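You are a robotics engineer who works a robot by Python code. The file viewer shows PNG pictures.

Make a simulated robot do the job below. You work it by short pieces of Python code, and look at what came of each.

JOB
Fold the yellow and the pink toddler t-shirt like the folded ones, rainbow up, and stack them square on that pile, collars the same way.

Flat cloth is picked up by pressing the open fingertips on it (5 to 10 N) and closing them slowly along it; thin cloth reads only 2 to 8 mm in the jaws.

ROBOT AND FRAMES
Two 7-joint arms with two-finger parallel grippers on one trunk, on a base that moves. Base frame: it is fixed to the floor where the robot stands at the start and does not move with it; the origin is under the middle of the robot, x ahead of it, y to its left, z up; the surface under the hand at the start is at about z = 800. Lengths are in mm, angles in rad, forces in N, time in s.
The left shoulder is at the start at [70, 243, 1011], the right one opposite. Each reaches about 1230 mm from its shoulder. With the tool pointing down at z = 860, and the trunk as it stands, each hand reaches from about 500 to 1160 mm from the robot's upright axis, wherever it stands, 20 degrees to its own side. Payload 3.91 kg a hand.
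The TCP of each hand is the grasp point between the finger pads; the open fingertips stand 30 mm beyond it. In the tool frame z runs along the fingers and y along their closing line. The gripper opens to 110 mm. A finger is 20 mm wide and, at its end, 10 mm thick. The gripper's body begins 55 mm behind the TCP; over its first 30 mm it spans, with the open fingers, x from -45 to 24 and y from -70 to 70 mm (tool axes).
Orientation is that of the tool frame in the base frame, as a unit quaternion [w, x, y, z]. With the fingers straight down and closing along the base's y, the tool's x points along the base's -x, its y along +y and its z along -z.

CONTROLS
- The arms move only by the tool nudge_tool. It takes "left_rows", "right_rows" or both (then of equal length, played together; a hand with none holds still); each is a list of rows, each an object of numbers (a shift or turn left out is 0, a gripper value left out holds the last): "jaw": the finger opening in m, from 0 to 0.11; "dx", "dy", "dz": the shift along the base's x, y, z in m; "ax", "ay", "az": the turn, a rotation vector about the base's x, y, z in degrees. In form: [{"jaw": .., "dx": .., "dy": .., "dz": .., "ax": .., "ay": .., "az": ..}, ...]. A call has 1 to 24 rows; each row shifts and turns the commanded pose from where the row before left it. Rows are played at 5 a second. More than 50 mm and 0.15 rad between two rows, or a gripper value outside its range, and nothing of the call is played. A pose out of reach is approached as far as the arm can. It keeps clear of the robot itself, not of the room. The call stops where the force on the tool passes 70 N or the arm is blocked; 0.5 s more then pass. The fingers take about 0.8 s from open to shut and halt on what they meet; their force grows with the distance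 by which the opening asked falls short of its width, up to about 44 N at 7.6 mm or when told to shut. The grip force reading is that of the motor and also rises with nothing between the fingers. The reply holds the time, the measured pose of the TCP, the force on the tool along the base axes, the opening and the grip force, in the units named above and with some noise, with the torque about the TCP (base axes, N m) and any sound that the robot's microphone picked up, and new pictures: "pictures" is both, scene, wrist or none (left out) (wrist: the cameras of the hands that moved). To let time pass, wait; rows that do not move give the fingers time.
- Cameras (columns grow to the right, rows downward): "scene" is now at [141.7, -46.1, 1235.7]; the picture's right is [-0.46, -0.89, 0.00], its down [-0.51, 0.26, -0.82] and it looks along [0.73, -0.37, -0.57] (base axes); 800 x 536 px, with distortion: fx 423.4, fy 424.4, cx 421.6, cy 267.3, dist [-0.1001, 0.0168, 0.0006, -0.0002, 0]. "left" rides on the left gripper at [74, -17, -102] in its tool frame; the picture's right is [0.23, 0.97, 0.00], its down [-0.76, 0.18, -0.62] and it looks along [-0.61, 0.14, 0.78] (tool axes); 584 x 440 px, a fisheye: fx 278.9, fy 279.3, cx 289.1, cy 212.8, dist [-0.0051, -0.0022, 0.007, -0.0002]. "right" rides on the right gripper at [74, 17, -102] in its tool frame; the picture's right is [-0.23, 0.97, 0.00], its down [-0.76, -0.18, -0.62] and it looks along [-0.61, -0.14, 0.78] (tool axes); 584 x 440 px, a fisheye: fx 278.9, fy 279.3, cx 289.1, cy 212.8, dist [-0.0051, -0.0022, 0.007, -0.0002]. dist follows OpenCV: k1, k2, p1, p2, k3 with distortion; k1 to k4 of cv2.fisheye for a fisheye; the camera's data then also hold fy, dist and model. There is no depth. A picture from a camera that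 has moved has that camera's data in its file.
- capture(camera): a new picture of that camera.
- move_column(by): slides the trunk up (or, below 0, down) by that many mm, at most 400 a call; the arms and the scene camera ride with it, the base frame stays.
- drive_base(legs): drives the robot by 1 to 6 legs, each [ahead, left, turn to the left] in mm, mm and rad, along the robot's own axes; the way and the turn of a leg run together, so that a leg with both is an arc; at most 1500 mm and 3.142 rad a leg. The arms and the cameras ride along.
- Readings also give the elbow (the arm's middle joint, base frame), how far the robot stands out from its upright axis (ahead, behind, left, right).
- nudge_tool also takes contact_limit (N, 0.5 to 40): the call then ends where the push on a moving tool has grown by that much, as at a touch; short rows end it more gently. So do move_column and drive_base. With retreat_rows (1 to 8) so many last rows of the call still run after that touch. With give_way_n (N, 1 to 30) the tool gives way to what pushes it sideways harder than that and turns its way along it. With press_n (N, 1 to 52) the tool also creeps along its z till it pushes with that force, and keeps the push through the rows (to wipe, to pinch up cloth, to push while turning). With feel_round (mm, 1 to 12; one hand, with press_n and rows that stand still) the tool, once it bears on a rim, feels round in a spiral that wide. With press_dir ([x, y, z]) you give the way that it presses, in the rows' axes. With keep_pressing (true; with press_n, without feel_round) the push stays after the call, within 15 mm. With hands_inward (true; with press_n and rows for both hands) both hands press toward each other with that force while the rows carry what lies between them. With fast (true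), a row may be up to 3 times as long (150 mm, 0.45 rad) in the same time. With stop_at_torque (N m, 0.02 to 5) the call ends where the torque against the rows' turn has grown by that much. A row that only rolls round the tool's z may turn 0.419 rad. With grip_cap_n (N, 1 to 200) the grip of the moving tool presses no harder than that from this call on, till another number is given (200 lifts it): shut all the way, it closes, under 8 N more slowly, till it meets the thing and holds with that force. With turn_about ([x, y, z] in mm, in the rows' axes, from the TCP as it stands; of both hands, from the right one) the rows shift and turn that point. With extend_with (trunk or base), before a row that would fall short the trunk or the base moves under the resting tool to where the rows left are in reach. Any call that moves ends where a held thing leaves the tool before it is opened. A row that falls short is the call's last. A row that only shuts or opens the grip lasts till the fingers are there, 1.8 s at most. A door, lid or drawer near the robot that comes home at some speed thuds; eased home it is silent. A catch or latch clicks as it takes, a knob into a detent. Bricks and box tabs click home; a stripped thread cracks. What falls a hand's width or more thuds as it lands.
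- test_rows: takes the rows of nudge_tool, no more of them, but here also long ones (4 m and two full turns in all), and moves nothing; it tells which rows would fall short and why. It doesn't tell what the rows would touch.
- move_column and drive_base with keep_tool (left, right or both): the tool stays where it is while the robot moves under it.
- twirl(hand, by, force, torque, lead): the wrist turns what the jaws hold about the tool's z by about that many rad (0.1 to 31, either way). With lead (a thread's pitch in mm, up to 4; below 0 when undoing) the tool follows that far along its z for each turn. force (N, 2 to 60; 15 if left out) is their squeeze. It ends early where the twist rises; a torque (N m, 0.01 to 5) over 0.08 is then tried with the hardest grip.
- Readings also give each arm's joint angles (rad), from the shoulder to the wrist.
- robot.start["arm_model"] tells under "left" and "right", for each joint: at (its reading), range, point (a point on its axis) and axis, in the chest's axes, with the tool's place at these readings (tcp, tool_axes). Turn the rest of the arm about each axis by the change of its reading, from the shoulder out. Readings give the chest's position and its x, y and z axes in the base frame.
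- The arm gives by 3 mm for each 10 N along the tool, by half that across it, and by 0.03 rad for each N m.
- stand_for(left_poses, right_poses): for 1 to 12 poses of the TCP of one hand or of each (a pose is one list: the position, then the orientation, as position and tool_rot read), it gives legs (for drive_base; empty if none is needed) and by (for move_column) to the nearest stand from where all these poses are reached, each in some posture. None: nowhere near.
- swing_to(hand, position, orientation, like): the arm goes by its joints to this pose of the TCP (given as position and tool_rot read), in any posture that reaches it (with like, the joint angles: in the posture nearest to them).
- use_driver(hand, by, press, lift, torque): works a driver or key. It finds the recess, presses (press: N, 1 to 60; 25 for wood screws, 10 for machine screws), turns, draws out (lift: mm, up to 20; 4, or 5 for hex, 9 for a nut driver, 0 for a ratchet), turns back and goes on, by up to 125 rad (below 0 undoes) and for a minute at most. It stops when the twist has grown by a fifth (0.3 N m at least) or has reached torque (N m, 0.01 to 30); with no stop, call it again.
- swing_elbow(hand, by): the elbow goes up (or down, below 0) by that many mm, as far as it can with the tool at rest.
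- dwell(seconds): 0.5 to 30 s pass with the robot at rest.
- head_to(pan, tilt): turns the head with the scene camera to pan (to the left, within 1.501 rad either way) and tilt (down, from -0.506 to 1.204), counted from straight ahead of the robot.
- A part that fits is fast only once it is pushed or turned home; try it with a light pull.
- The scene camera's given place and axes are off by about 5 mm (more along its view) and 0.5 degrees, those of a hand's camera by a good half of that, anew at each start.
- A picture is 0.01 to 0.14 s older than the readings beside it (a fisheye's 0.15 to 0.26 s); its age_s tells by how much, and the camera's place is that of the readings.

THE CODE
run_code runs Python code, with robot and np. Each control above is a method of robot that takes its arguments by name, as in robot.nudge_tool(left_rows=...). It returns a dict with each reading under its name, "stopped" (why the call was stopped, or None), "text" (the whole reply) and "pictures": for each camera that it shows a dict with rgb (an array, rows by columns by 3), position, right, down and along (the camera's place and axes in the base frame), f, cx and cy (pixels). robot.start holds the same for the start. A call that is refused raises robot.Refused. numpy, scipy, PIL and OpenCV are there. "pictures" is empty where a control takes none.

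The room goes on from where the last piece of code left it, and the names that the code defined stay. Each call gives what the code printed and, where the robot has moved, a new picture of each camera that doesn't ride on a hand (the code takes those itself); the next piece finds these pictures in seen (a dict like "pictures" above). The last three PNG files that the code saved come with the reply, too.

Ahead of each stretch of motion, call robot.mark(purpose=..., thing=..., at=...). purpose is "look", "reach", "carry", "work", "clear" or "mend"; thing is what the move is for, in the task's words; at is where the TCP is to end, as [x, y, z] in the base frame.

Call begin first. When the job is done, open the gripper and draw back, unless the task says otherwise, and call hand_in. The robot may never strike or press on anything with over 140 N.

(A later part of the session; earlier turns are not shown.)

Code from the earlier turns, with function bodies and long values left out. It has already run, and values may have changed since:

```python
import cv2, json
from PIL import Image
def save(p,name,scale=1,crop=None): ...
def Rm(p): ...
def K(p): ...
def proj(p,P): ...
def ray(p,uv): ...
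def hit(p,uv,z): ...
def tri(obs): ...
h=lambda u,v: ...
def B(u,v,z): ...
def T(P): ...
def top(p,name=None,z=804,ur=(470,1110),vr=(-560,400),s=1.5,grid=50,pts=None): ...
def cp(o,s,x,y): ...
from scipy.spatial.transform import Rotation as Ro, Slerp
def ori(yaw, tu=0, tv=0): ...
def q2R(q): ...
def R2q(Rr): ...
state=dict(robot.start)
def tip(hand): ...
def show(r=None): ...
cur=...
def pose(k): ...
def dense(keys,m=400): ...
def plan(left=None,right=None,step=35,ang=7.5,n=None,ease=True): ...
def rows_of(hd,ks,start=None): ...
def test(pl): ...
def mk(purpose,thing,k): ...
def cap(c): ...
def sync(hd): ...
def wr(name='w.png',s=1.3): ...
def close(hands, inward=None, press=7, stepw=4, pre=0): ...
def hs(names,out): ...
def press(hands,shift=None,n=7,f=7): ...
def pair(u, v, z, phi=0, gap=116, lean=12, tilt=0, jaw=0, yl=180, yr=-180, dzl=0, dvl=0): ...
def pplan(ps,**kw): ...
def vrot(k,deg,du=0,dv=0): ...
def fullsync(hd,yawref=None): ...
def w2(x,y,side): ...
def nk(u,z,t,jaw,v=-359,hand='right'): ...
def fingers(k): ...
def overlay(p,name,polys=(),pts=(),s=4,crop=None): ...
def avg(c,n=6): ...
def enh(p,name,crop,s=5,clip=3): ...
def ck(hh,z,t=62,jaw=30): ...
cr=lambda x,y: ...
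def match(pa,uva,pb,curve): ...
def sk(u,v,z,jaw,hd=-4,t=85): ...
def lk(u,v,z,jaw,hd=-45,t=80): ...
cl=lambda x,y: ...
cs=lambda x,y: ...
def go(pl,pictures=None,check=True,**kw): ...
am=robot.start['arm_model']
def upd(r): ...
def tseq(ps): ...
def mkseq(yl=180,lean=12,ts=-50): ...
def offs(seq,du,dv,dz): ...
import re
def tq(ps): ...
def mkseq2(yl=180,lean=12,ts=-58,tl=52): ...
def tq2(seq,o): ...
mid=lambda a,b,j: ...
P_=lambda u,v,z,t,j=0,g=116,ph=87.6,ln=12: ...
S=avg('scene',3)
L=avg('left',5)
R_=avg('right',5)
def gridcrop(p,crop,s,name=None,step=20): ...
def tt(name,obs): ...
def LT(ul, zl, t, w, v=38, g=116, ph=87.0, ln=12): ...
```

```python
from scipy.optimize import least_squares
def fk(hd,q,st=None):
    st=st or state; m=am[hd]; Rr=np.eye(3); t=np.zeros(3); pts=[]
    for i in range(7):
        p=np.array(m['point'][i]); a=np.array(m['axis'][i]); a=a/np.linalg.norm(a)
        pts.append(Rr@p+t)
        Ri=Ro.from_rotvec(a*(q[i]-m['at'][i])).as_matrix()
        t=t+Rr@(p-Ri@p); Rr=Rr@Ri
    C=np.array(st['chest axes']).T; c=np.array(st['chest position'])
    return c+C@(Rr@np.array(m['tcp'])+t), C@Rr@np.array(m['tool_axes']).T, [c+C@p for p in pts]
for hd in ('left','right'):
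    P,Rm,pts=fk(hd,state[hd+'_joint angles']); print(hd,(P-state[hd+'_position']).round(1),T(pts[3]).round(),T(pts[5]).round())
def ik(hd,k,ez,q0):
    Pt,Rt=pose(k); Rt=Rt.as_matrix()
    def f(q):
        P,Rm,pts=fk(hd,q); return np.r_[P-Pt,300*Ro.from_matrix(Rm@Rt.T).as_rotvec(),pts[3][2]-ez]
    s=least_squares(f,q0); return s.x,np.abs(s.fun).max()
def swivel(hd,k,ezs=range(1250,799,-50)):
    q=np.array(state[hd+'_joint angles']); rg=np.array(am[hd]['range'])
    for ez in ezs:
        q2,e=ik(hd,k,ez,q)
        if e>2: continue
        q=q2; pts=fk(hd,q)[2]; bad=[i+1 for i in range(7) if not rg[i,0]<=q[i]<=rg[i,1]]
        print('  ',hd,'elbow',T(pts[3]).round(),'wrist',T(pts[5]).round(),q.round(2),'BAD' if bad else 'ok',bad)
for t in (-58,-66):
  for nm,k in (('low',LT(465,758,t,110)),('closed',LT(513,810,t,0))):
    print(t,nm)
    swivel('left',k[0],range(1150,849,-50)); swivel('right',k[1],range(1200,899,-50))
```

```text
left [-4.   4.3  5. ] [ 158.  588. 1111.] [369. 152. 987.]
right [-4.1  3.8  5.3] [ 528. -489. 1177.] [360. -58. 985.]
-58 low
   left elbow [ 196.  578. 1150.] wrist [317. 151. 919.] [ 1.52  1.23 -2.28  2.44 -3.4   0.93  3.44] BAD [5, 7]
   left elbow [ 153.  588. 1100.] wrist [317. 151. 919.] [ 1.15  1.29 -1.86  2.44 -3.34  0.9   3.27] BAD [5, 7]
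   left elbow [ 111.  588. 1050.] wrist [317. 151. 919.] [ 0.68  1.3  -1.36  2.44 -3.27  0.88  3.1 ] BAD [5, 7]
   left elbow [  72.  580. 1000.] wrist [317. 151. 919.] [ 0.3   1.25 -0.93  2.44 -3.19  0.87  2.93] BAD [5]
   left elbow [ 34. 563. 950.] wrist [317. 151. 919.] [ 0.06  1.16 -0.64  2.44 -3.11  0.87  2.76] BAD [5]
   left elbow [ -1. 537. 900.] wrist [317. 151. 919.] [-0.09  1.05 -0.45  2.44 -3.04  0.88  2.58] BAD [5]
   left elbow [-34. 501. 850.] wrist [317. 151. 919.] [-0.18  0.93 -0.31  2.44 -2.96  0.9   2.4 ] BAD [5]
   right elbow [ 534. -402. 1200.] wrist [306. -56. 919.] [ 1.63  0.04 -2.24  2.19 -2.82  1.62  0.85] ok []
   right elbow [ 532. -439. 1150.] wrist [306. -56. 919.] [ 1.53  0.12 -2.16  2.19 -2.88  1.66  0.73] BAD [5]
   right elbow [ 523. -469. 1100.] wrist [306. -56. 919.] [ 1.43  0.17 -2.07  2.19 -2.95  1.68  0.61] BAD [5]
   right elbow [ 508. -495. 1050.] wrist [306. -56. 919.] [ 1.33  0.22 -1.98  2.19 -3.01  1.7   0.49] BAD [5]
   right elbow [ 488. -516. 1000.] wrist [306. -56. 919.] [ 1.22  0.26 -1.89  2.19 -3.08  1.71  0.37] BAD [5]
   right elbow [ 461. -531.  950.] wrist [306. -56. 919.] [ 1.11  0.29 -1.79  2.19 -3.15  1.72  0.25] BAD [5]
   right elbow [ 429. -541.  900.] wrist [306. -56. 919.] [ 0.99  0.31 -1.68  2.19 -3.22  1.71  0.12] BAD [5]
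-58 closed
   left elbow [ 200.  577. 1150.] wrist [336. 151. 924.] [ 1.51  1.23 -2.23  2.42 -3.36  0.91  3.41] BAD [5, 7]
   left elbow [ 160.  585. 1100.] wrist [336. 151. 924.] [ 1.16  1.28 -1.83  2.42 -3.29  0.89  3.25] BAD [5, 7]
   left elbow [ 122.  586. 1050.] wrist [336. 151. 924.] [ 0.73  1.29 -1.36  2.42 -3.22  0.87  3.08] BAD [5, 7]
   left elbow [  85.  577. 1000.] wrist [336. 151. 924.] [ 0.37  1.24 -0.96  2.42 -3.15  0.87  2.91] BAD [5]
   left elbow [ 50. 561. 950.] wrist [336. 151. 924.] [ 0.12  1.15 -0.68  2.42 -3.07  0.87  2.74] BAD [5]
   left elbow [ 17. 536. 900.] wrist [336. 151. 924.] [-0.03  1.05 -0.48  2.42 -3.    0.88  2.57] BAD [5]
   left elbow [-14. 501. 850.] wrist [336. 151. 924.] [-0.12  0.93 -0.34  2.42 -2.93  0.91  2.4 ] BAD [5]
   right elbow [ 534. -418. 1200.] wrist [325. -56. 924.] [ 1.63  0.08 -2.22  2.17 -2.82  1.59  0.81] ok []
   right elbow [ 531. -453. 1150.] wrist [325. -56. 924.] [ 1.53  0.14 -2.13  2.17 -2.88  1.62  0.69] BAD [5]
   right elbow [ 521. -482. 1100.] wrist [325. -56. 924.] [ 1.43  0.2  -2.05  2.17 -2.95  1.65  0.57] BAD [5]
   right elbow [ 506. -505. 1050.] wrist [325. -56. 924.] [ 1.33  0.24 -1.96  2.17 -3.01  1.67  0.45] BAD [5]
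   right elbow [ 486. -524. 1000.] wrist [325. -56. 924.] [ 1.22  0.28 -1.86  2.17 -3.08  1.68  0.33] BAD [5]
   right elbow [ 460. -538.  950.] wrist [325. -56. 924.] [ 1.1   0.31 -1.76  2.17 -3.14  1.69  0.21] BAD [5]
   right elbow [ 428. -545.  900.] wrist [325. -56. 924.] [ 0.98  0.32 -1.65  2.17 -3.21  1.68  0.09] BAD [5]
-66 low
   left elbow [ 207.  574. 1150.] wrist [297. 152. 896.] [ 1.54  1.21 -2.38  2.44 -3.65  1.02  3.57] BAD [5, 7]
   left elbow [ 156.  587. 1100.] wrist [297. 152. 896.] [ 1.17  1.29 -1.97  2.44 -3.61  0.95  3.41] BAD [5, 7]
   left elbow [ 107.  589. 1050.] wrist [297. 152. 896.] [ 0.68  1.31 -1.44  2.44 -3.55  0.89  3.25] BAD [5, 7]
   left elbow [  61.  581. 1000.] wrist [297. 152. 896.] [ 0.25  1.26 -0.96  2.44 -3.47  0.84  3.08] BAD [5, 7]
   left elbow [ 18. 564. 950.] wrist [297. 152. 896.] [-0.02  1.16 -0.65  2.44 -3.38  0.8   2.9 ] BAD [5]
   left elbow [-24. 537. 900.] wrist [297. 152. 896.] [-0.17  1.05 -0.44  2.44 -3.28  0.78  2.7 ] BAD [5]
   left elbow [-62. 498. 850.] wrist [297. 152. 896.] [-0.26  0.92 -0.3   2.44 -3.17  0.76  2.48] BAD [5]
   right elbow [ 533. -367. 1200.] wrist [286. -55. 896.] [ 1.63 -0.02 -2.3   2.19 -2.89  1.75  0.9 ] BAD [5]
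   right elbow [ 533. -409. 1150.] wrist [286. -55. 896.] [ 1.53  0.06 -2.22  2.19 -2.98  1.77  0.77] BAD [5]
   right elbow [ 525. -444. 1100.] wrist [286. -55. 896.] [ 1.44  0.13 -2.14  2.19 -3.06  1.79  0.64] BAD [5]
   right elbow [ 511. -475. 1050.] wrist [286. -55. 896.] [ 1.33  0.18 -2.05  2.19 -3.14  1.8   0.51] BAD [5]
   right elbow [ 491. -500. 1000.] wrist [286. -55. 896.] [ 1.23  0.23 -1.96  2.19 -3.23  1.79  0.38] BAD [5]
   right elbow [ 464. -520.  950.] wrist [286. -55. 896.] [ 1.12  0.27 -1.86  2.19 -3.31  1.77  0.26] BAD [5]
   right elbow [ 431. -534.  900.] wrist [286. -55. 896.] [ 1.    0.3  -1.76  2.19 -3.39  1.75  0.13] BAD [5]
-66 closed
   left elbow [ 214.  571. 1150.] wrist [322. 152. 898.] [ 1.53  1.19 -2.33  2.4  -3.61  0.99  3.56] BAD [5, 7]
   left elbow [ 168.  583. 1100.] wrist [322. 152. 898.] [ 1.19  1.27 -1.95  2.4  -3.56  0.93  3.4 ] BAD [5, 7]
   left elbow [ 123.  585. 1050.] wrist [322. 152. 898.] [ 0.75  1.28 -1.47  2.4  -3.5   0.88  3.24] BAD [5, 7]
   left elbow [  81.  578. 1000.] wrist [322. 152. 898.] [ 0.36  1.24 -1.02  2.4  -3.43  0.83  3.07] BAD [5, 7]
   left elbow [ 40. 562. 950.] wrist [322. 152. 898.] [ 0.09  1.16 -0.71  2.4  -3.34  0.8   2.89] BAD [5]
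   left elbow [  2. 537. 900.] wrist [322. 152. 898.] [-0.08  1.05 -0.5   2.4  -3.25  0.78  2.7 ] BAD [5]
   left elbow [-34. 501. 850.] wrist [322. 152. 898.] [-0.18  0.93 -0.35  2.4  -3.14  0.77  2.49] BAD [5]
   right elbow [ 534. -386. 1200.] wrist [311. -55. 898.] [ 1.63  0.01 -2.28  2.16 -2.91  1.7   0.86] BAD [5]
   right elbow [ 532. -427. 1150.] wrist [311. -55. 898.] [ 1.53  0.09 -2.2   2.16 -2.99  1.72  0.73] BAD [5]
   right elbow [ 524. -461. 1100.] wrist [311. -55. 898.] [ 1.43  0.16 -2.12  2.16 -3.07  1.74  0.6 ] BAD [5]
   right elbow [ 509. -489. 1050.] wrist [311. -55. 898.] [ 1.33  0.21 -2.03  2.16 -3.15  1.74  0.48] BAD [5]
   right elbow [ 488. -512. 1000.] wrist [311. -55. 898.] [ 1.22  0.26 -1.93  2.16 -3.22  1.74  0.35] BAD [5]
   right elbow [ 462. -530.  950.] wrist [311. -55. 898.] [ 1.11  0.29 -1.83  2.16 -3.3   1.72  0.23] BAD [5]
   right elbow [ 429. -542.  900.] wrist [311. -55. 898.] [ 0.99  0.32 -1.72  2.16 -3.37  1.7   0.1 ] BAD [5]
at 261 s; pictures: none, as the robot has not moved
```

```python
def best(hd,k,ezs):
    q=np.array(state[hd+'_joint angles']); rg=np.array(am[hd]['range']); out=[]
    for ez in ezs:
        q2,e=ik(hd,k,ez,q)
        if e>2: continue
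        q=q2; mg=np.minimum(q-rg[:,0],rg[:,1]-q); out.append('%d:%.2f(j%d)'%(ez,mg.min(),mg.argmin()+1))
    return ' '.join(out)
for t in (-52,-58,-64):
  for ln in (20,30,38):
    for nm,k in (('low',LT(465,758,t,110,g=100,ln=ln)),('closed',LT(513,810,t,0,g=100,ln=ln))):
        print(t,ln,nm,'L',best('left',k[0],(1120,1060,1000,940)),'| R',best('right',k[1],(1220,1170,1120)))
```

```text
-52 20 low L 1120:-0.30(j5) 1060:-0.16(j5) 1000:-0.03(j5) 940:0.09(j5) | R 1220:-0.01(j5) 1170:-0.04(j5) 1120:-0.08(j5)
-52 20 closed L 1120:-0.24(j5) 1060:-0.10(j5) 1000:0.02(j5) 940:0.12(j4) | R 1220:0.00(j5) 1170:-0.03(j5) 1120:-0.07(j5)
-52 30 low L 1120:-0.27(j5) 1060:0.01(j5) 1000:0.16(j4) 940:0.16(j4) | R 1220:-0.20(j5) 1170:-0.22(j5) 1120:-0.23(j5)
-52 30 closed L 1120:-0.19(j5) 1060:0.08(j5) 1000:0.18(j4) 940:0.18(j4) | R 1220:-0.19(j5) 1170:-0.20(j5) 1120:-0.21(j5)
-52 38 low L 1120:-0.22(j5) 1060:0.22(j4) 1000:0.22(j4) 940:0.22(j4) | R 1220:-0.38(j5) 1170:-0.37(j5) 1120:-0.36(j5)
-52 38 closed L 1120:-0.09(j5) 1060:0.23(j4) 1000:0.23(j4) 940:0.23(j4) | R 1220:-0.36(j5) 1170:-0.35(j5) 1120:-0.34(j5)
-58 20 low L 1120:-0.53(j5) 1060:-0.39(j5) 1000:-0.24(j5) 940:-0.09(j5) | R 1220:-0.07(j5) 1170:-0.12(j5) 1120:-0.17(j5)
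-58 20 closed L 1120:-0.48(j5) 1060:-0.34(j5) 1000:-0.19(j5) 940:-0.05(j5) | R 1220:-0.08(j5) 1170:-0.12(j5) 1120:-0.17(j5)
-58 30 low L 1120:-0.60(j5) 1060:-0.30(j5) 1000:-0.00(j5) 940:0.16(j4) | R 1220:-0.27(j5) 1170:-0.30(j5) 1120:-0.33(j5)
-58 30 closed L 1120:-0.54(j5) 1060:-0.24(j5) 1000:0.05(j5) 940:0.18(j4) | R 1220:-0.27(j5) 1170:-0.29(j5) 1120:-0.31(j5)
-58 38 low L 1120:-0.76(j5) 1060:-0.10(j5) 1000:0.21(j4) 940:0.21(j4) | R 1220:-0.44(j5) 1170:-0.45(j5) 1120:-0.46(j5)
-58 38 closed L 1120:-0.68(j5) 1060:-0.01(j5) 1000:0.23(j4) 940:0.23(j4) | R 1220:-0.44(j5) 1170:-0.44(j5) 1120:-0.44(j5)
-64 20 low L 1120:-0.76(j5) 1060:-0.63(j5) 1000:-0.48(j5) 940:-0.30(j5) | R 1220:-0.13(j5) 1170:-0.20(j5) 1120:-0.26(j5)
-64 20 closed L 1120:-0.72(j5) 1060:-0.59(j5) 1000:-0.43(j5) 940:-0.26(j5) | R 1220:-0.14(j5) 1170:-0.20(j5) 1120:-0.26(j5)
-64 30 low L 1120:-0.89(j5) 1060:-0.64(j5) 1000:-0.30(j5) 940:0.04(j5) | R 1220:-0.33(j5) 1170:-0.38(j5) 1120:-0.42(j5)
-64 30 closed L 1120:-0.85(j5) 1060:-0.59(j5) 1000:-0.26(j5) 940:0.07(j5) | R 1220:-0.34(j5) 1170:-0.38(j5) 1120:-0.41(j5)
-64 38 low L 1120:-1.15(j5) 1060:-0.69(j5) 1000:0.09(j5) 940:0.20(j4) | R 1220:-0.50(j5) 1170:-0.53(j5) 1120:-0.55(j5)
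-64 38 closed L 1120:-1.12(j5) 1060:-0.63(j5) 1000:0.14(j5) 940:0.24(j4) | R 1220:-0.50(j5) 1170:-0.52(j5) 1120:-0.54(j5)
at 261 s; pictures: none, as the robot has not moved
```

```python
def best2(hd,k,ezs,dz=0,du=0):
    k=list(k); k[2]-=dz; k[0]-=du
    q=np.array(state[hd+'_joint angles']); rg=np.array(am[hd]['range']); out=[]
    for ez in ezs:
        q2,e=ik(hd,k,1189+ez,q)
        if e>2: continue
        q=q2; mg=np.minimum(q-rg[:,0],rg[:,1]-q); out.append('%d:%.2f(j%d)'%(ez,mg.min(),mg.argmin()+1))
    return ' '.join(out)
for dz,du in ((-120,0),(-200,0),(-120,-100),(0,-150),(-200,-100)):
  for t in (-56,-66):
    for lnl,lnr in ((20,10),(30,10)):
        kl=LT(490,760,t,110,g=100,ln=lnl)[0]; kr=LT(490,760,t,110,g=100,ln=lnr)[1]
        print(dz,du,t,lnl,'L',best2('left',kl,(0,-60,-120,-180),dz,du),'| R',best2('right',kr,(60,0,-60),dz,du))
```

```text
-120 0 -56 20 L 0:-0.13(j7) -60:0.02(j4) -120:0.02(j4) -180:0.02(j4) | R 60:0.24(j5) 0:0.18(j5) -60:0.11(j5)
-120 0 -56 30 L 0:-0.05(j7) -60:0.08(j4) -120:0.08(j4) -180:0.08(j4) | R 60:0.24(j5) 0:0.18(j5) -60:0.11(j5)
-120 0 -66 20 L 0:-0.47(j5) -60:-0.34(j5) -120:-0.22(j5) -180:-0.09(j5) | R 60:0.10(j5) 0:0.01(j5) -60:-0.07(j5)
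-120 0 -66 30 L 0:-0.55(j5) -60:-0.30(j5) -120:-0.05(j5) -180:0.05(j4) | R 60:0.10(j5) 0:0.01(j5) -60:-0.07(j5)
-200 0 -56 20 L 0:-0.02(j4) -60:-0.02(j4) -120:-0.02(j4) -180:-0.02(j4) | R 60:0.24(j4) 0:0.24(j4) -60:0.18(j5)
-200 0 -56 30 L 0:0.03(j4) -60:0.03(j4) -120:0.03(j4) -180:0.03(j4) | R 60:0.24(j4) 0:0.24(j4) -60:0.18(j5)
-200 0 -66 20 L 0:-0.12(j5) -60:-0.06(j4) -120:-0.06(j4) -180:-0.06(j4) | R 60:0.15(j5) 0:0.07(j5) -60:-0.01(j5)
-200 0 -66 30 L 0:-0.06(j5) -60:-0.01(j4) -120:-0.01(j4) -180:-0.01(j4) | R 60:0.15(j5) 0:0.07(j5) -60:-0.01(j5)
-120 -100 -56 20 L 0:-0.07(j7) -60:0.13(j7) -120:0.22(j4) -180:0.22(j4) | R 60:0.23(j5) 0:0.17(j5) -60:0.11(j5)
-120 -100 -56 30 L 0:0.04(j7) -60:0.27(j4) -120:0.27(j4) -180:0.27(j4) | R 60:0.23(j5) 0:0.17(j5) -60:0.11(j5)
-120 -100 -66 20 L 0:-0.36(j5) -60:-0.23(j5) -120:-0.10(j5) -180:0.02(j5) | R 60:0.06(j5) 0:-0.01(j5) -60:-0.08(j5)
-120 -100 -66 30 L 0:-0.46(j5) -60:-0.17(j5) -120:0.08(j5) -180:0.24(j4) | R 60:0.06(j5) 0:-0.01(j5) -60:-0.08(j5)
0 -150 -56 20 L 0:-0.52(j7) -60:-0.24(j7) -120:-0.06(j5) -180:0.08(j5) | R 60:0.15(j5) 0:0.09(j5) -60:0.03(j5)
0 -150 -56 30 L 0:-0.76(j7) -60:-0.25(j7) -120:0.12(j5) -180:0.37(j5) | R 60:0.15(j5) 0:0.09(j5) -60:0.03(j5)
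0 -150 -66 20 L 0:-0.78(j7) -60:-0.64(j5) -120:-0.50(j5) -180:-0.34(j5) | R 60:0.02(j5) 0:-0.06(j5) -60:-0.14(j5)
0 -150 -66 30 L 0:-1.06(j5) -60:-0.88(j5) -120:-0.59(j5) -180:-0.20(j5) | R 60:0.02(j5) 0:-0.06(j5) -60:-0.14(j5)
-200 -100 -56 20 L 0:0.16(j7) -60:0.18(j4) -120:0.18(j4) -180:0.18(j4) | R 60:0.30(j5) 0:0.24(j5) -60:0.18(j5)
-200 -100 -56 30 L 0:0.23(j4) -60:0.23(j4) -120:0.23(j4) -180:0.23(j4) | R 60:0.30(j5) 0:0.24(j5) -60:0.18(j5)
-200 -100 -66 20 L 0:-0.07(j7) -60:0.08(j5) -120:0.14(j4) -180:0.14(j4) | R 60:0.12(j5) 0:0.05(j5) -60:-0.02(j5)
-200 -100 -66 30 L 0:0.02(j7) -60:0.19(j4) -120:0.19(j4) -180:0.19(j4) | R 60:0.12(j5) 0:0.05(j5) -60:-0.02(j5)
at 261 s; pictures: none, as the robot has not moved
```

```python
def LT2(ul,zl,t,w,v=39,g=104,ph=86.8,lnl=30,lnr=10):
    return [LT(ul,zl,t,w,v,g,ph,lnl)[0],LT(ul,zl,t,w,v,g,ph,lnr)[1]]
o=LT(531,841,-48,28,v=37,ph=87.6)
c0={h:cur[h].copy() for h in cur}
cur['left']=np.array(o[0],float); cur['right']=np.array(o[1],float)
p2=pplan([LT2(503,840,-48,28,v=38,g=116,ph=87.4,lnl=17,lnr=12),LT2(470,858,-51,55,g=110,lnl=25,lnr=11),LT2(448,889,-57,108)],step=18,ang=5)
cur.update(c0)
pl={'left':np.vstack([mid(c0['left'],o[0],28),o[0],o[0],p2['left']]),'right':np.vstack([mid(c0['right'],o[1],28),o[1],o[1],p2['right']])}
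test(pl)
for i in range(0,len(pl['left']),2): print(i,'L',best2('left',pl['left'][i],(-60,-90,-120)),'| R',best2('right',pl['right'][i],(30,0,-30)))
```

```text
11 rows; every row is in reach
0 L -60:-0.05(j7) -90:0.04(j7) -120:0.08(j5) | R 30:0.22(j5) 0:0.20(j5) -30:0.17(j5)
2 L -60:-0.03(j7) -90:0.05(j7) -120:0.10(j5) | R 30:0.22(j5) 0:0.20(j5) -30:0.18(j5)
4 L -60:0.00(j7) -90:0.07(j4) -120:0.07(j4) | R 30:0.22(j5) 0:0.20(j5) -30:0.18(j5)
6 L -60:0.04(j4) -90:0.04(j4) -120:0.04(j4) | R 30:0.24(j5) 0:0.21(j5) -30:0.18(j5)
8 L -60:0.01(j4) -90:0.01(j4) -120:0.01(j4) | R 30:0.23(j4) 0:0.20(j5) -30:0.16(j5)
10 L -60:-0.01(j4) -90:-0.01(j4) -120:-0.01(j4) | R 30:0.21(j4) 0:0.18(j5) -30:0.14(j5)
at 261 s; pictures: scene
```

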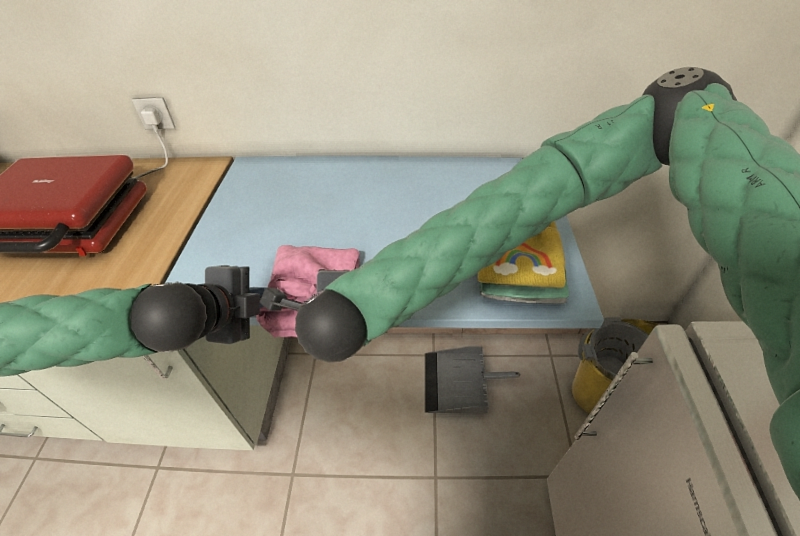

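```python
def LT2(ul,zl,t,w,v=39,g=104,ph=86.8,lnl=36,lnr=10):
    return [LT(ul,zl,t,w,v,g,ph,lnl)[0],LT(ul,zl,t,w,v,g,ph,lnr)[1]]
cur['left']=np.array(o[0],float); cur['right']=np.array(o[1],float)
E=LT2(452,878,-57,108)
p2=pplan([LT2(503,840,-48,28,v=38,g=116,ph=87.4,lnl=19,lnr=12),LT2(472,854,-51,55,g=110,lnl=29,lnr=11),E],step=18,ang=5)
cur.update(c0)
pl={'left':np.vstack([mid(c0['left'],o[0],28),o[0],o[0],p2['left']]),'right':np.vstack([mid(c0['right'],o[1],28),o[1],o[1],p2['right']])}
print('L',best2('left',pl['left'][-1],(-60,-90,-120)))
mk('clear','pink t-shirt, let go of the hem',E[0])
r=go(pl); show(r)
wr()
S=avg('scene',3); save(S,'s.png',4,crop=(220,190,430,380))
```

```text
L -60:0.05(j4) -90:0.05(j4) -120:0.05(j4)
stopped: None 
left tip [482.6  91.  920.8] F [-0.5 -0.6  2.5] w 108.1 g 0.1 elbow [  43.  608. 1159.] j [ 0.89  1.52 -1.34  2.47 -2.69  0.29  2.75]
right tip [477.2 -12.6 919.6] F [ 0.5  0.3 -1.2] w 108.6 g 0.0 elbow [ 529. -425. 1258.] j [ 1.73  0.08 -2.03  2.3  -2.62  1.72  0.75]
t 264.1 chest [-123.0, -133.9, 1189.4]
at 264 s; pictures: scene, w.png, s.png
```

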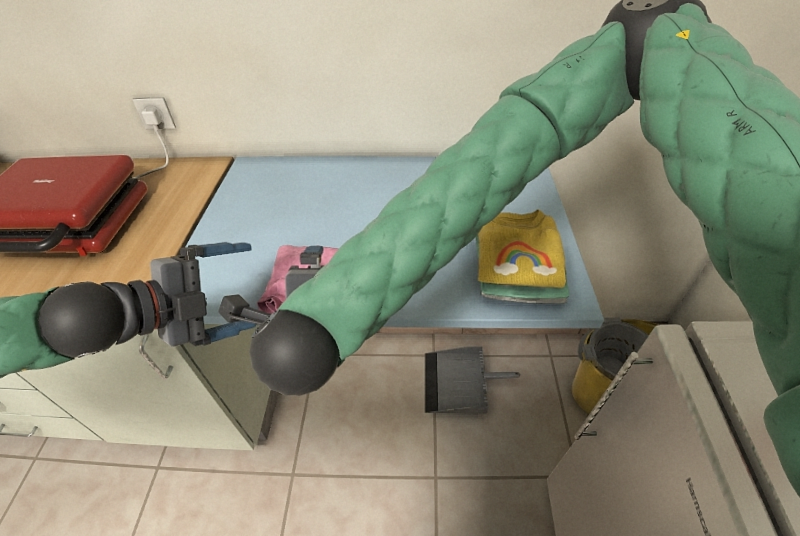

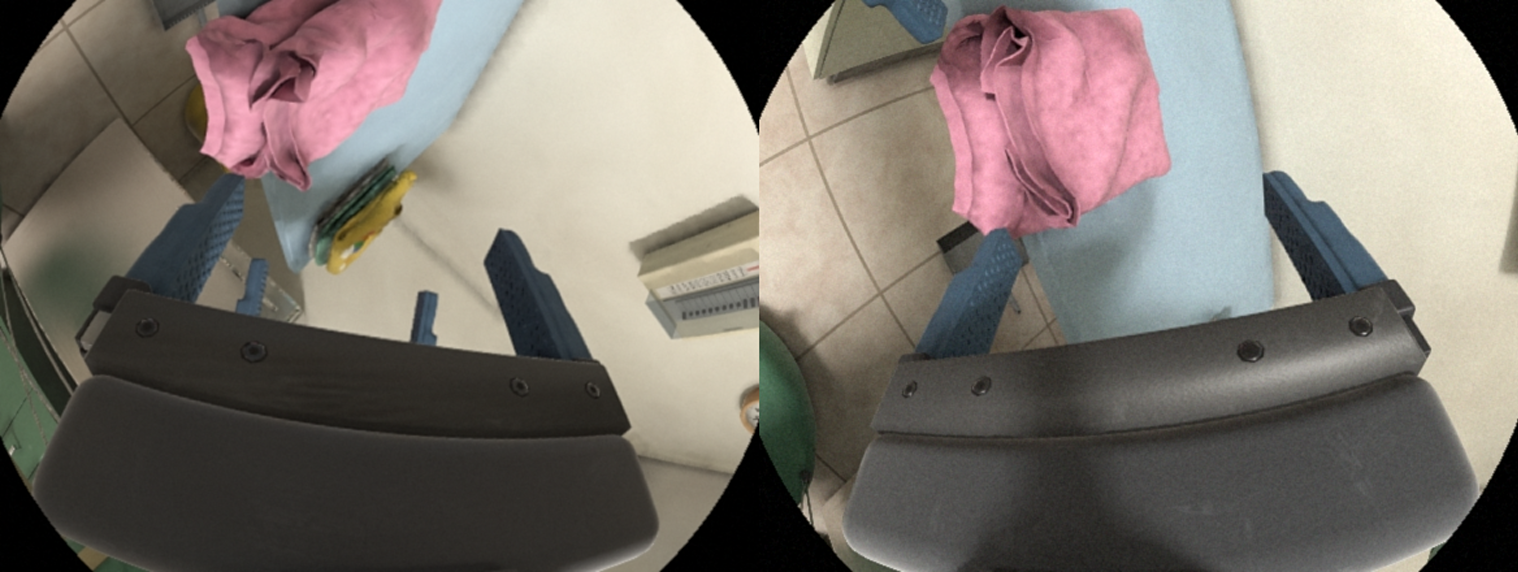

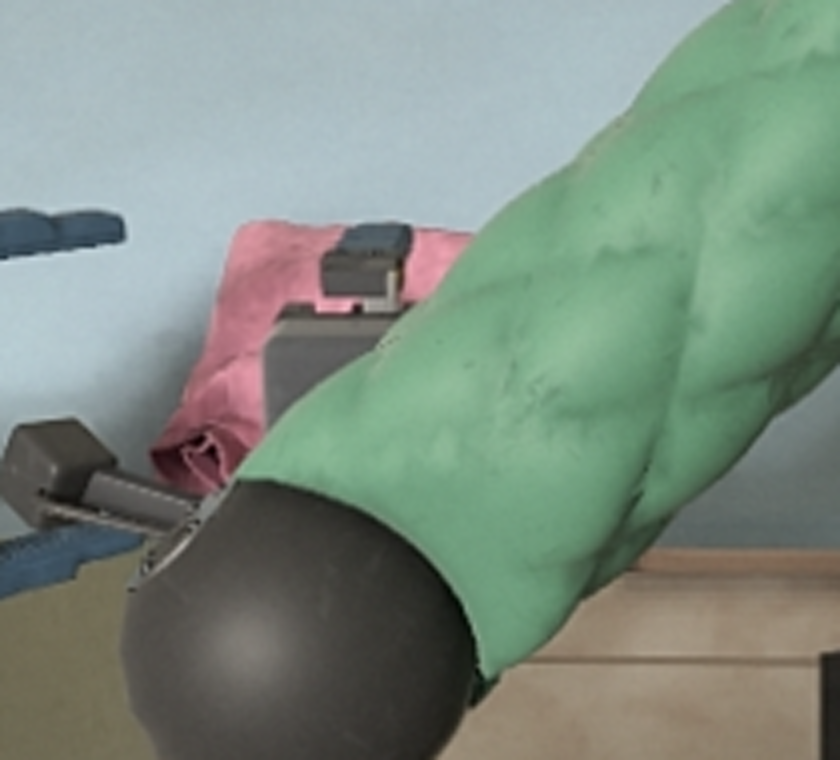

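```python
L=avg('left',5); R_=avg('right',5)
gridcrop(L,(130,0,350,160),5,'a.png',10); gridcrop(R_,(120,0,330,190),5,'b.png',10)
print(T(np.array(L['position'])).round(),T(np.array(R_['position'])).round())
```

```text
[428. 232. 941.] [ 370.   42. 1012.]
at 264 s; pictures: a.png, b.png
```

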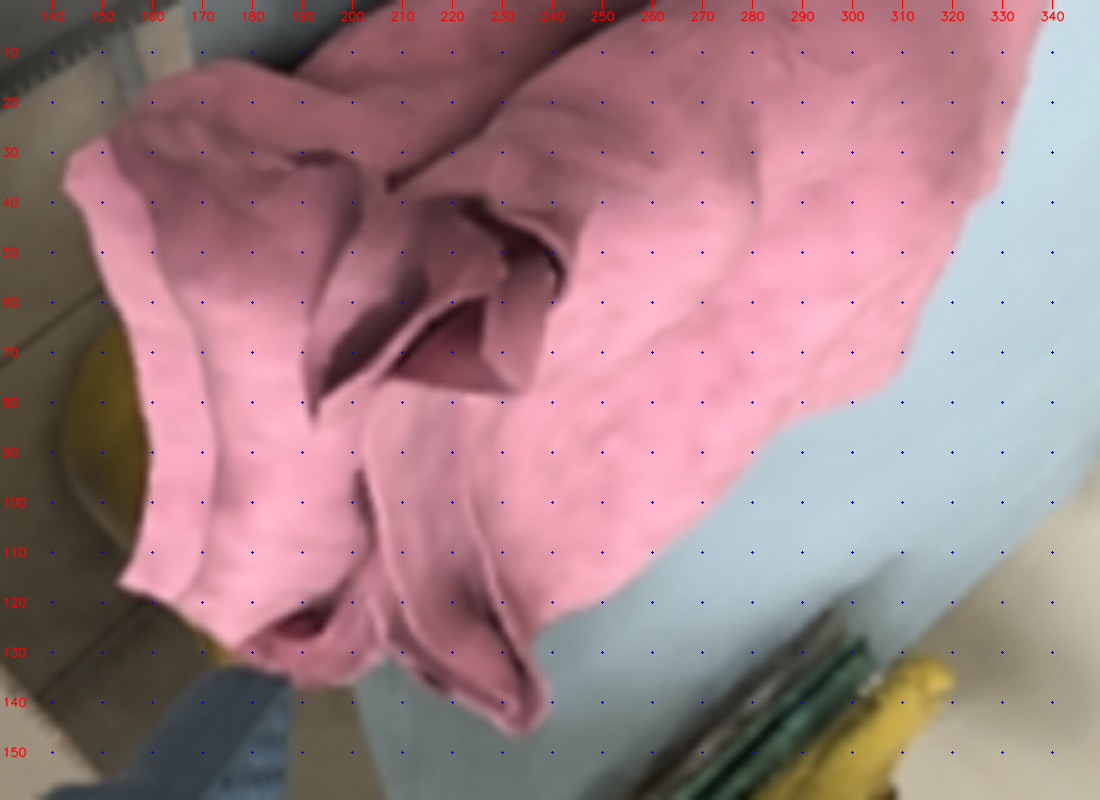

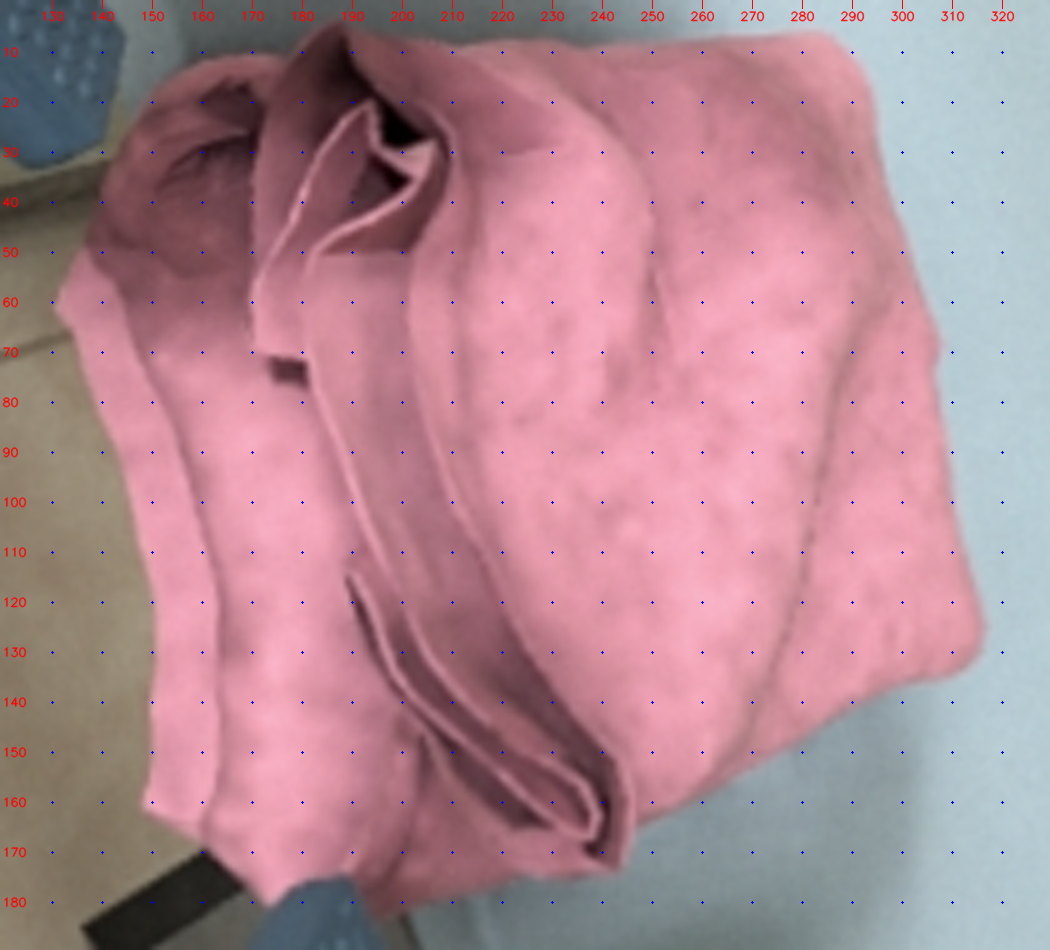

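```python
tt('left peak',[(L,(142.5,37)),(R_,(130.5,61))])
tt('right peak',[(L,(153,116)),(R_,(148.5,161))])
tt('right shoulder',[(L,(176,129)),(R_,(174,180))])
tt('hem right corner',[(L,(234,146)),(R_,(243,173))])
tt('left flap corner',[(L,(192.5,83)),(R_,(172,71))])
tt('right flap corner',[(L,(201,93)),(R_,(189,113))])
tt('hem notch',[(L,(207,75)),(R_,(183,50))])
tt('hem outer left',[(L,(234,78)),(R_,(207,29))])
tt('hem left corner',[(L,(222,39)),(R_,(187,4))])
tt('right fold corner',[(L,(309,75)),(R_,(316,128))])
for v in (60,80,100,120,140):
    pass
print(T(hit(L,(160,90),775)).round(),T(hit(R_,(151,120),775)).round())
```

```text
Traceback (most recent call last):
  File "code100", line 1, in <module>
    tt('left peak',[(L,(142.5,37)),(R_,(130.5,61))])
    ~~^^^^^^^^^^^^^^^^^^^^^^^^^^^^^^^^^^^^^^^^^^^^^^
  File "code92", line 2, in tt
    X,e=tri(obs); print(name,T(X).round(1),e)
        ~~~^^^^^
  File "code2", line 30, in tri
    v=ray(p,uv); M=np.eye(3)-np.outer(v,v); A+=M; b+=M@p['position']
  File "code2", line 24, in ray
    v=Rm(p).T@v; return v/np.linalg.norm(v)
      ~~^^^
TypeError: 'numpy.ndarray' object is not callable
at 264 s; pictures: none, as the robot has not moved
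```

```python
import linecache
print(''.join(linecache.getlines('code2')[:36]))
def Rm(p): return np.array([p['right'],p['down'],p['along']],float)
tt('left peak',[(L,(142.5,37)),(R_,(130.5,61))])
tt('right peak',[(L,(153,116)),(R_,(148.5,161))])
tt('right shoulder',[(L,(176,129)),(R_,(174,180))])
tt('hem right corner',[(L,(234,146)),(R_,(243,173))])
tt('left flap corner',[(L,(192.5,83)),(R_,(172,71))])
tt('right flap corner',[(L,(201,93)),(R_,(189,113))])
tt('hem notch',[(L,(207,75)),(R_,(183,50))])
tt('hem outer left',[(L,(234,78)),(R_,(207,29))])
tt('hem left corner',[(L,(222,39)),(R_,(187,4))])
tt('right fold corner',[(L,(309,75)),(R_,(316,128))])
print(T(hit(L,(160,90),775)).round(),T(hit(R_,(151,120),775)).round())
```

```text
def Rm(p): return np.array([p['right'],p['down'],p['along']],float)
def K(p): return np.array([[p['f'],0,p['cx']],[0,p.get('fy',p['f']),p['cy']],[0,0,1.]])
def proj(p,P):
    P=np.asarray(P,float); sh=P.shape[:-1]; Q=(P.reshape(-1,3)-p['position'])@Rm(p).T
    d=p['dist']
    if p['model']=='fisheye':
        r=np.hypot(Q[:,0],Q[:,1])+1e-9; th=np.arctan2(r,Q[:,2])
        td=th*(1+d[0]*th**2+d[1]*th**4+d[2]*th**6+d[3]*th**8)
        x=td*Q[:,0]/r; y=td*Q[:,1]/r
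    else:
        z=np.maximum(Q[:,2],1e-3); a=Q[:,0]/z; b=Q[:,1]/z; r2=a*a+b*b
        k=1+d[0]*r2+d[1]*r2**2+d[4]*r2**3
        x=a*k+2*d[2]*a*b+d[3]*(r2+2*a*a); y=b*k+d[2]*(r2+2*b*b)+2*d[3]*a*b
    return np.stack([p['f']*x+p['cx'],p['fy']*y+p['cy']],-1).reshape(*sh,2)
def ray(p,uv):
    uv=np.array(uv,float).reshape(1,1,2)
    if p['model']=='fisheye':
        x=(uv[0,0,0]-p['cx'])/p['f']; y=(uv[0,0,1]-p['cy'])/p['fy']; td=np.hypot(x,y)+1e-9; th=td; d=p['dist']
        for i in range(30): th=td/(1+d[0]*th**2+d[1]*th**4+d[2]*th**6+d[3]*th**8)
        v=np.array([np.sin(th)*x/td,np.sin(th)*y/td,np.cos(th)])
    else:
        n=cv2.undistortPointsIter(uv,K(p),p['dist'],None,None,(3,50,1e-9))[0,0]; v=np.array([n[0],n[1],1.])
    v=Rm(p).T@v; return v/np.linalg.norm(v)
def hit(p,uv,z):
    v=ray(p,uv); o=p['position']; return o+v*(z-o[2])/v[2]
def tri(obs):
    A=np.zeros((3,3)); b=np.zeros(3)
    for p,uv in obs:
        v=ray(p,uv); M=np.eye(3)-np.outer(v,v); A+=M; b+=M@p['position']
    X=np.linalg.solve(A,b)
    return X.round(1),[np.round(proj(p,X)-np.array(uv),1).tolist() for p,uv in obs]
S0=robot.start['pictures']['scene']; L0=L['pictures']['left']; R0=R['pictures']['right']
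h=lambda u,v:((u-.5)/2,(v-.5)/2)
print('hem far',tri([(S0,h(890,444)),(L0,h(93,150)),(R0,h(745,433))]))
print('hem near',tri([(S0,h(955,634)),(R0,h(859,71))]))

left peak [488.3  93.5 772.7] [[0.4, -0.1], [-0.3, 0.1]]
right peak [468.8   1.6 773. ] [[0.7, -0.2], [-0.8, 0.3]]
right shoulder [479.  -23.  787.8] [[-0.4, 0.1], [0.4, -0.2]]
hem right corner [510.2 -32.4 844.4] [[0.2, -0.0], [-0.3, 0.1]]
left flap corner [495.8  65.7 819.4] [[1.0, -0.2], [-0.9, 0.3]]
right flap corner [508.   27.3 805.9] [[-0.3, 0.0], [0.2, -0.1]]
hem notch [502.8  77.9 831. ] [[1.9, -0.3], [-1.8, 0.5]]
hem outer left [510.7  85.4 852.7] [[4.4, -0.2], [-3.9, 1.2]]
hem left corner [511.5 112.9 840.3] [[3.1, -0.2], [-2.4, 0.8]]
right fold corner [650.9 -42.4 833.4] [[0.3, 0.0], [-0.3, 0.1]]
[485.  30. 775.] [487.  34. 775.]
at 264 s; pictures: none, as the robot has not moved
```

```python
GR=LT2(523,818,-60,0)
mk('reach','pink t-shirt, collar end',GR[0])
t0={h:tip(h) for h in cur}
r=upd(robot.move_column(by=-111)); show(r)
for h in cur: cur[h][:3]+=tip(h)-t0[h]
pl=pplan([LT2(478,767,-59,109),LT2(497,773,-60,109),LT2(500,797,-60,102),LT2(505,816,-60,76)],step=14,ang=5)
test(pl); print('L',best2('left',pl['left'][4],(-100,-160,-220,-280)))
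wr()
```

```text
stopped: None 
left tip [481.8  90.8 810.3] F [-0.2 -0.5  2.4] w 108.1 g 0.1 elbow [  43.  608. 1049.] j [ 0.88  1.52 -1.33  2.47 -2.69  0.29  2.75]
right tip [476.7 -13.5 809.4] F [ 1.4  0.4 -1.1] w 108.6 g 0.0 elbow [ 529. -427. 1147.] j [ 1.72  0.08 -2.03  2.3  -2.62  1.71  0.75]
t 266.0 chest [-124.2, -134.2, 1079.3]
7 rows; every row is in reach
L -100:-0.16(j5) -160:0.12(j4) -220:0.12(j4) -280:0.12(j4)
at 266 s; pictures: scene, w.png
```

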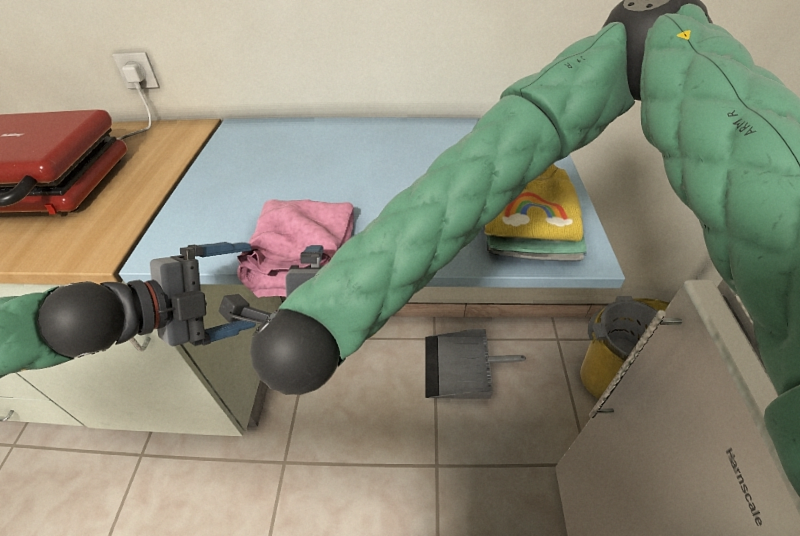

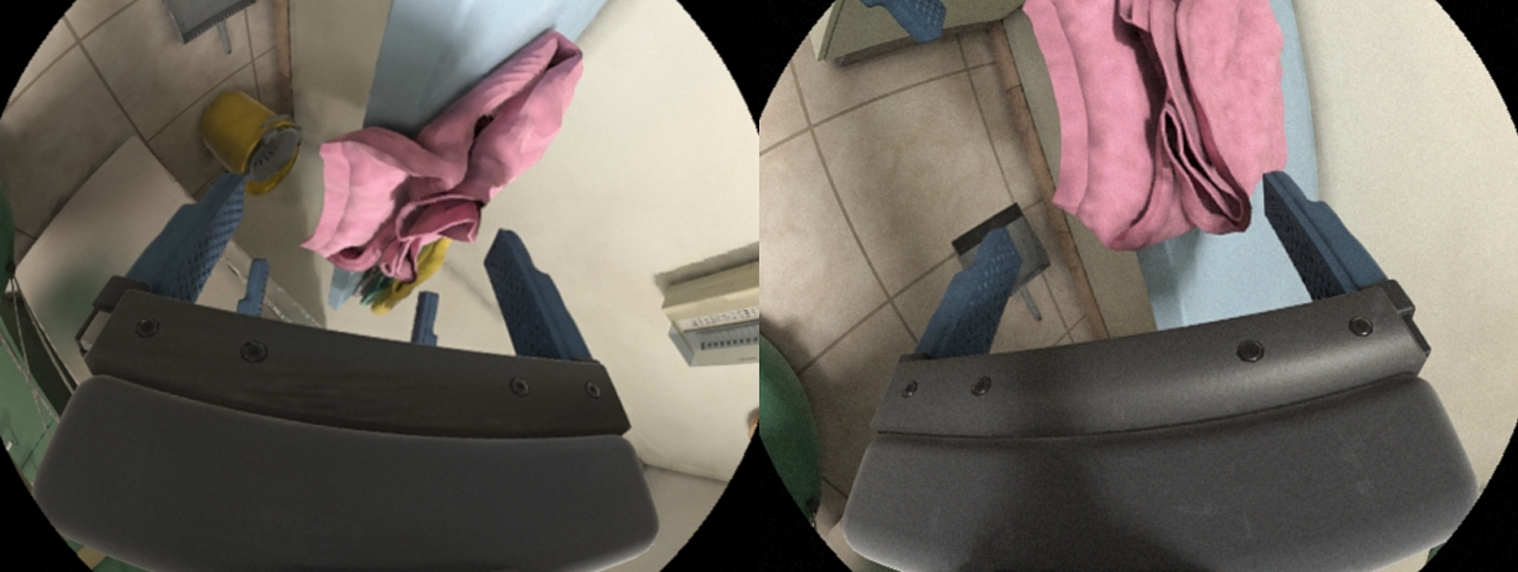

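```python
r=go(pl); show(r)
wr()
S=avg('scene',3); save(S,'s.png',4,crop=(180,170,400,350))
```

```text
stopped: None 
left tip [526.1  91.4 845. ] F [-0.4 -0.7  2.4] w 76.1 g 0.2 elbow [  63.  606. 1040.] j [ 0.96  1.49 -1.29  2.43 -2.52  0.3   2.62]
right tip [520.9 -11.3 845. ] F [ 0.8  0.3 -1.4] w 76.6 g 0.0 elbow [ 523. -445. 1180.] j [ 1.79  0.12 -2.01  2.26 -2.61  1.66  0.69]
t 267.9 chest [-123.6, -134.4, 1077.3]
at 269 s; pictures: scene, w.png, s.png
```

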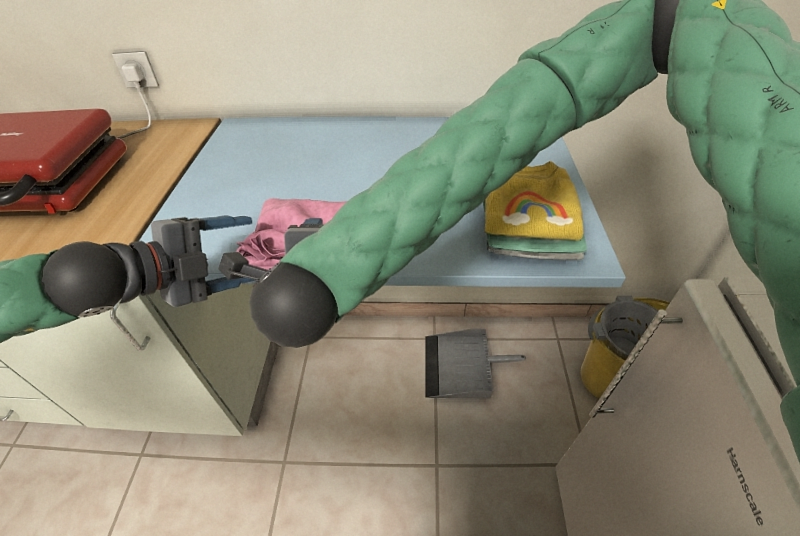

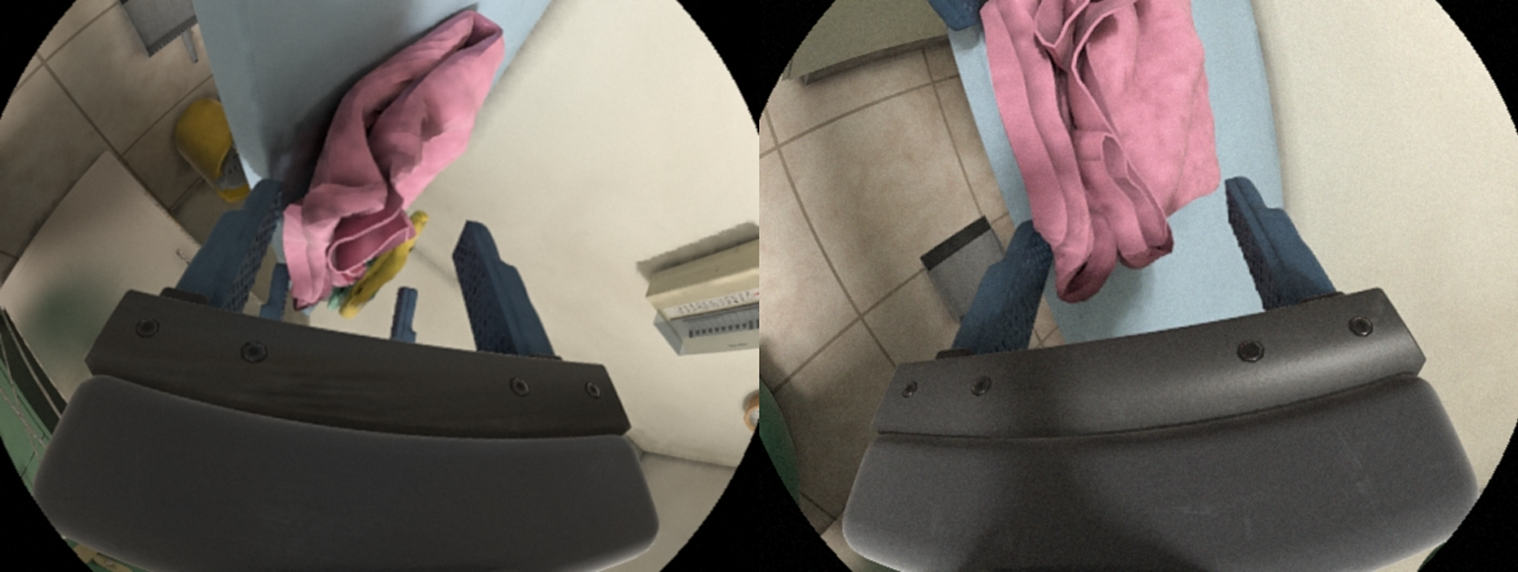

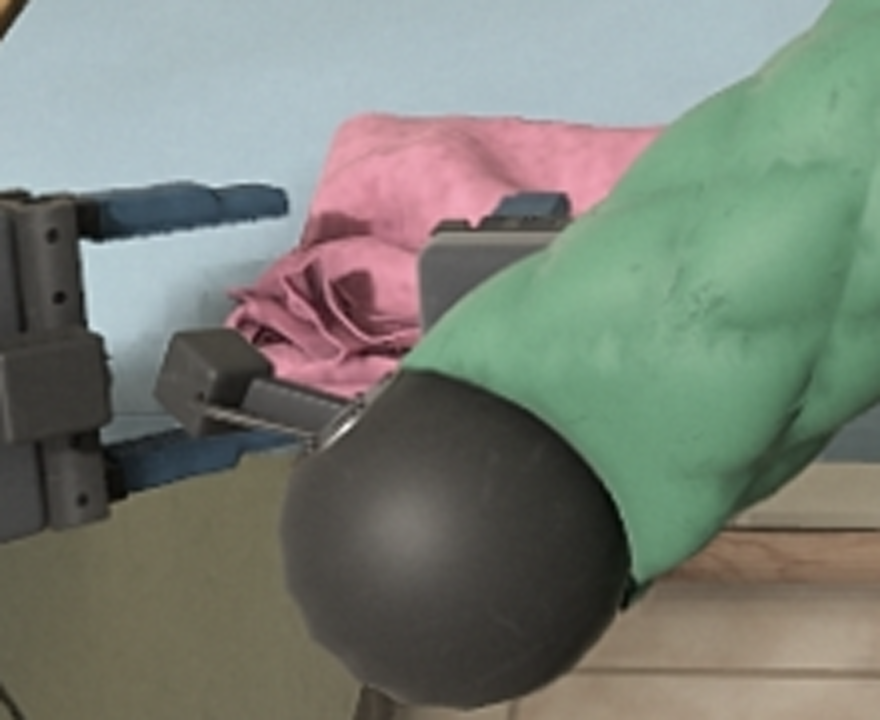

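```python
L=avg('left',5); R_=avg('right',5)
gridcrop(L,(170,0,400,260),4,'a.png',10); gridcrop(R_,(130,0,400,260),4,'b.png',10)
print(T(np.array(L['position'])).round(),T(np.array(R_['position'])).round())
for h in cur: print(h,[T(x).round().tolist() for x in fingers(np.r_[tip(h),cur[h][3:]]).reshape(-1,3)])
```

```text
[470. 232. 861.] [409.  44. 931.]
left [[502.0, 85.0, 815.0], [512.0, 99.0, 809.0], [507.0, 100.0, 801.0], [497.0, 86.0, 806.0], [540.0, 83.0, 881.0], [550.0, 97.0, 875.0], [555.0, 97.0, 884.0], [545.0, 83.0, 889.0]]
right [[503.0, -19.0, 811.0], [501.0, -1.0, 813.0], [496.0, -1.0, 804.0], [498.0, -19.0, 803.0], [541.0, -21.0, 877.0], [539.0, -3.0, 879.0], [544.0, -4.0, 887.0], [546.0, -22.0, 886.0]]
at 270 s; pictures: a.png, b.png
```

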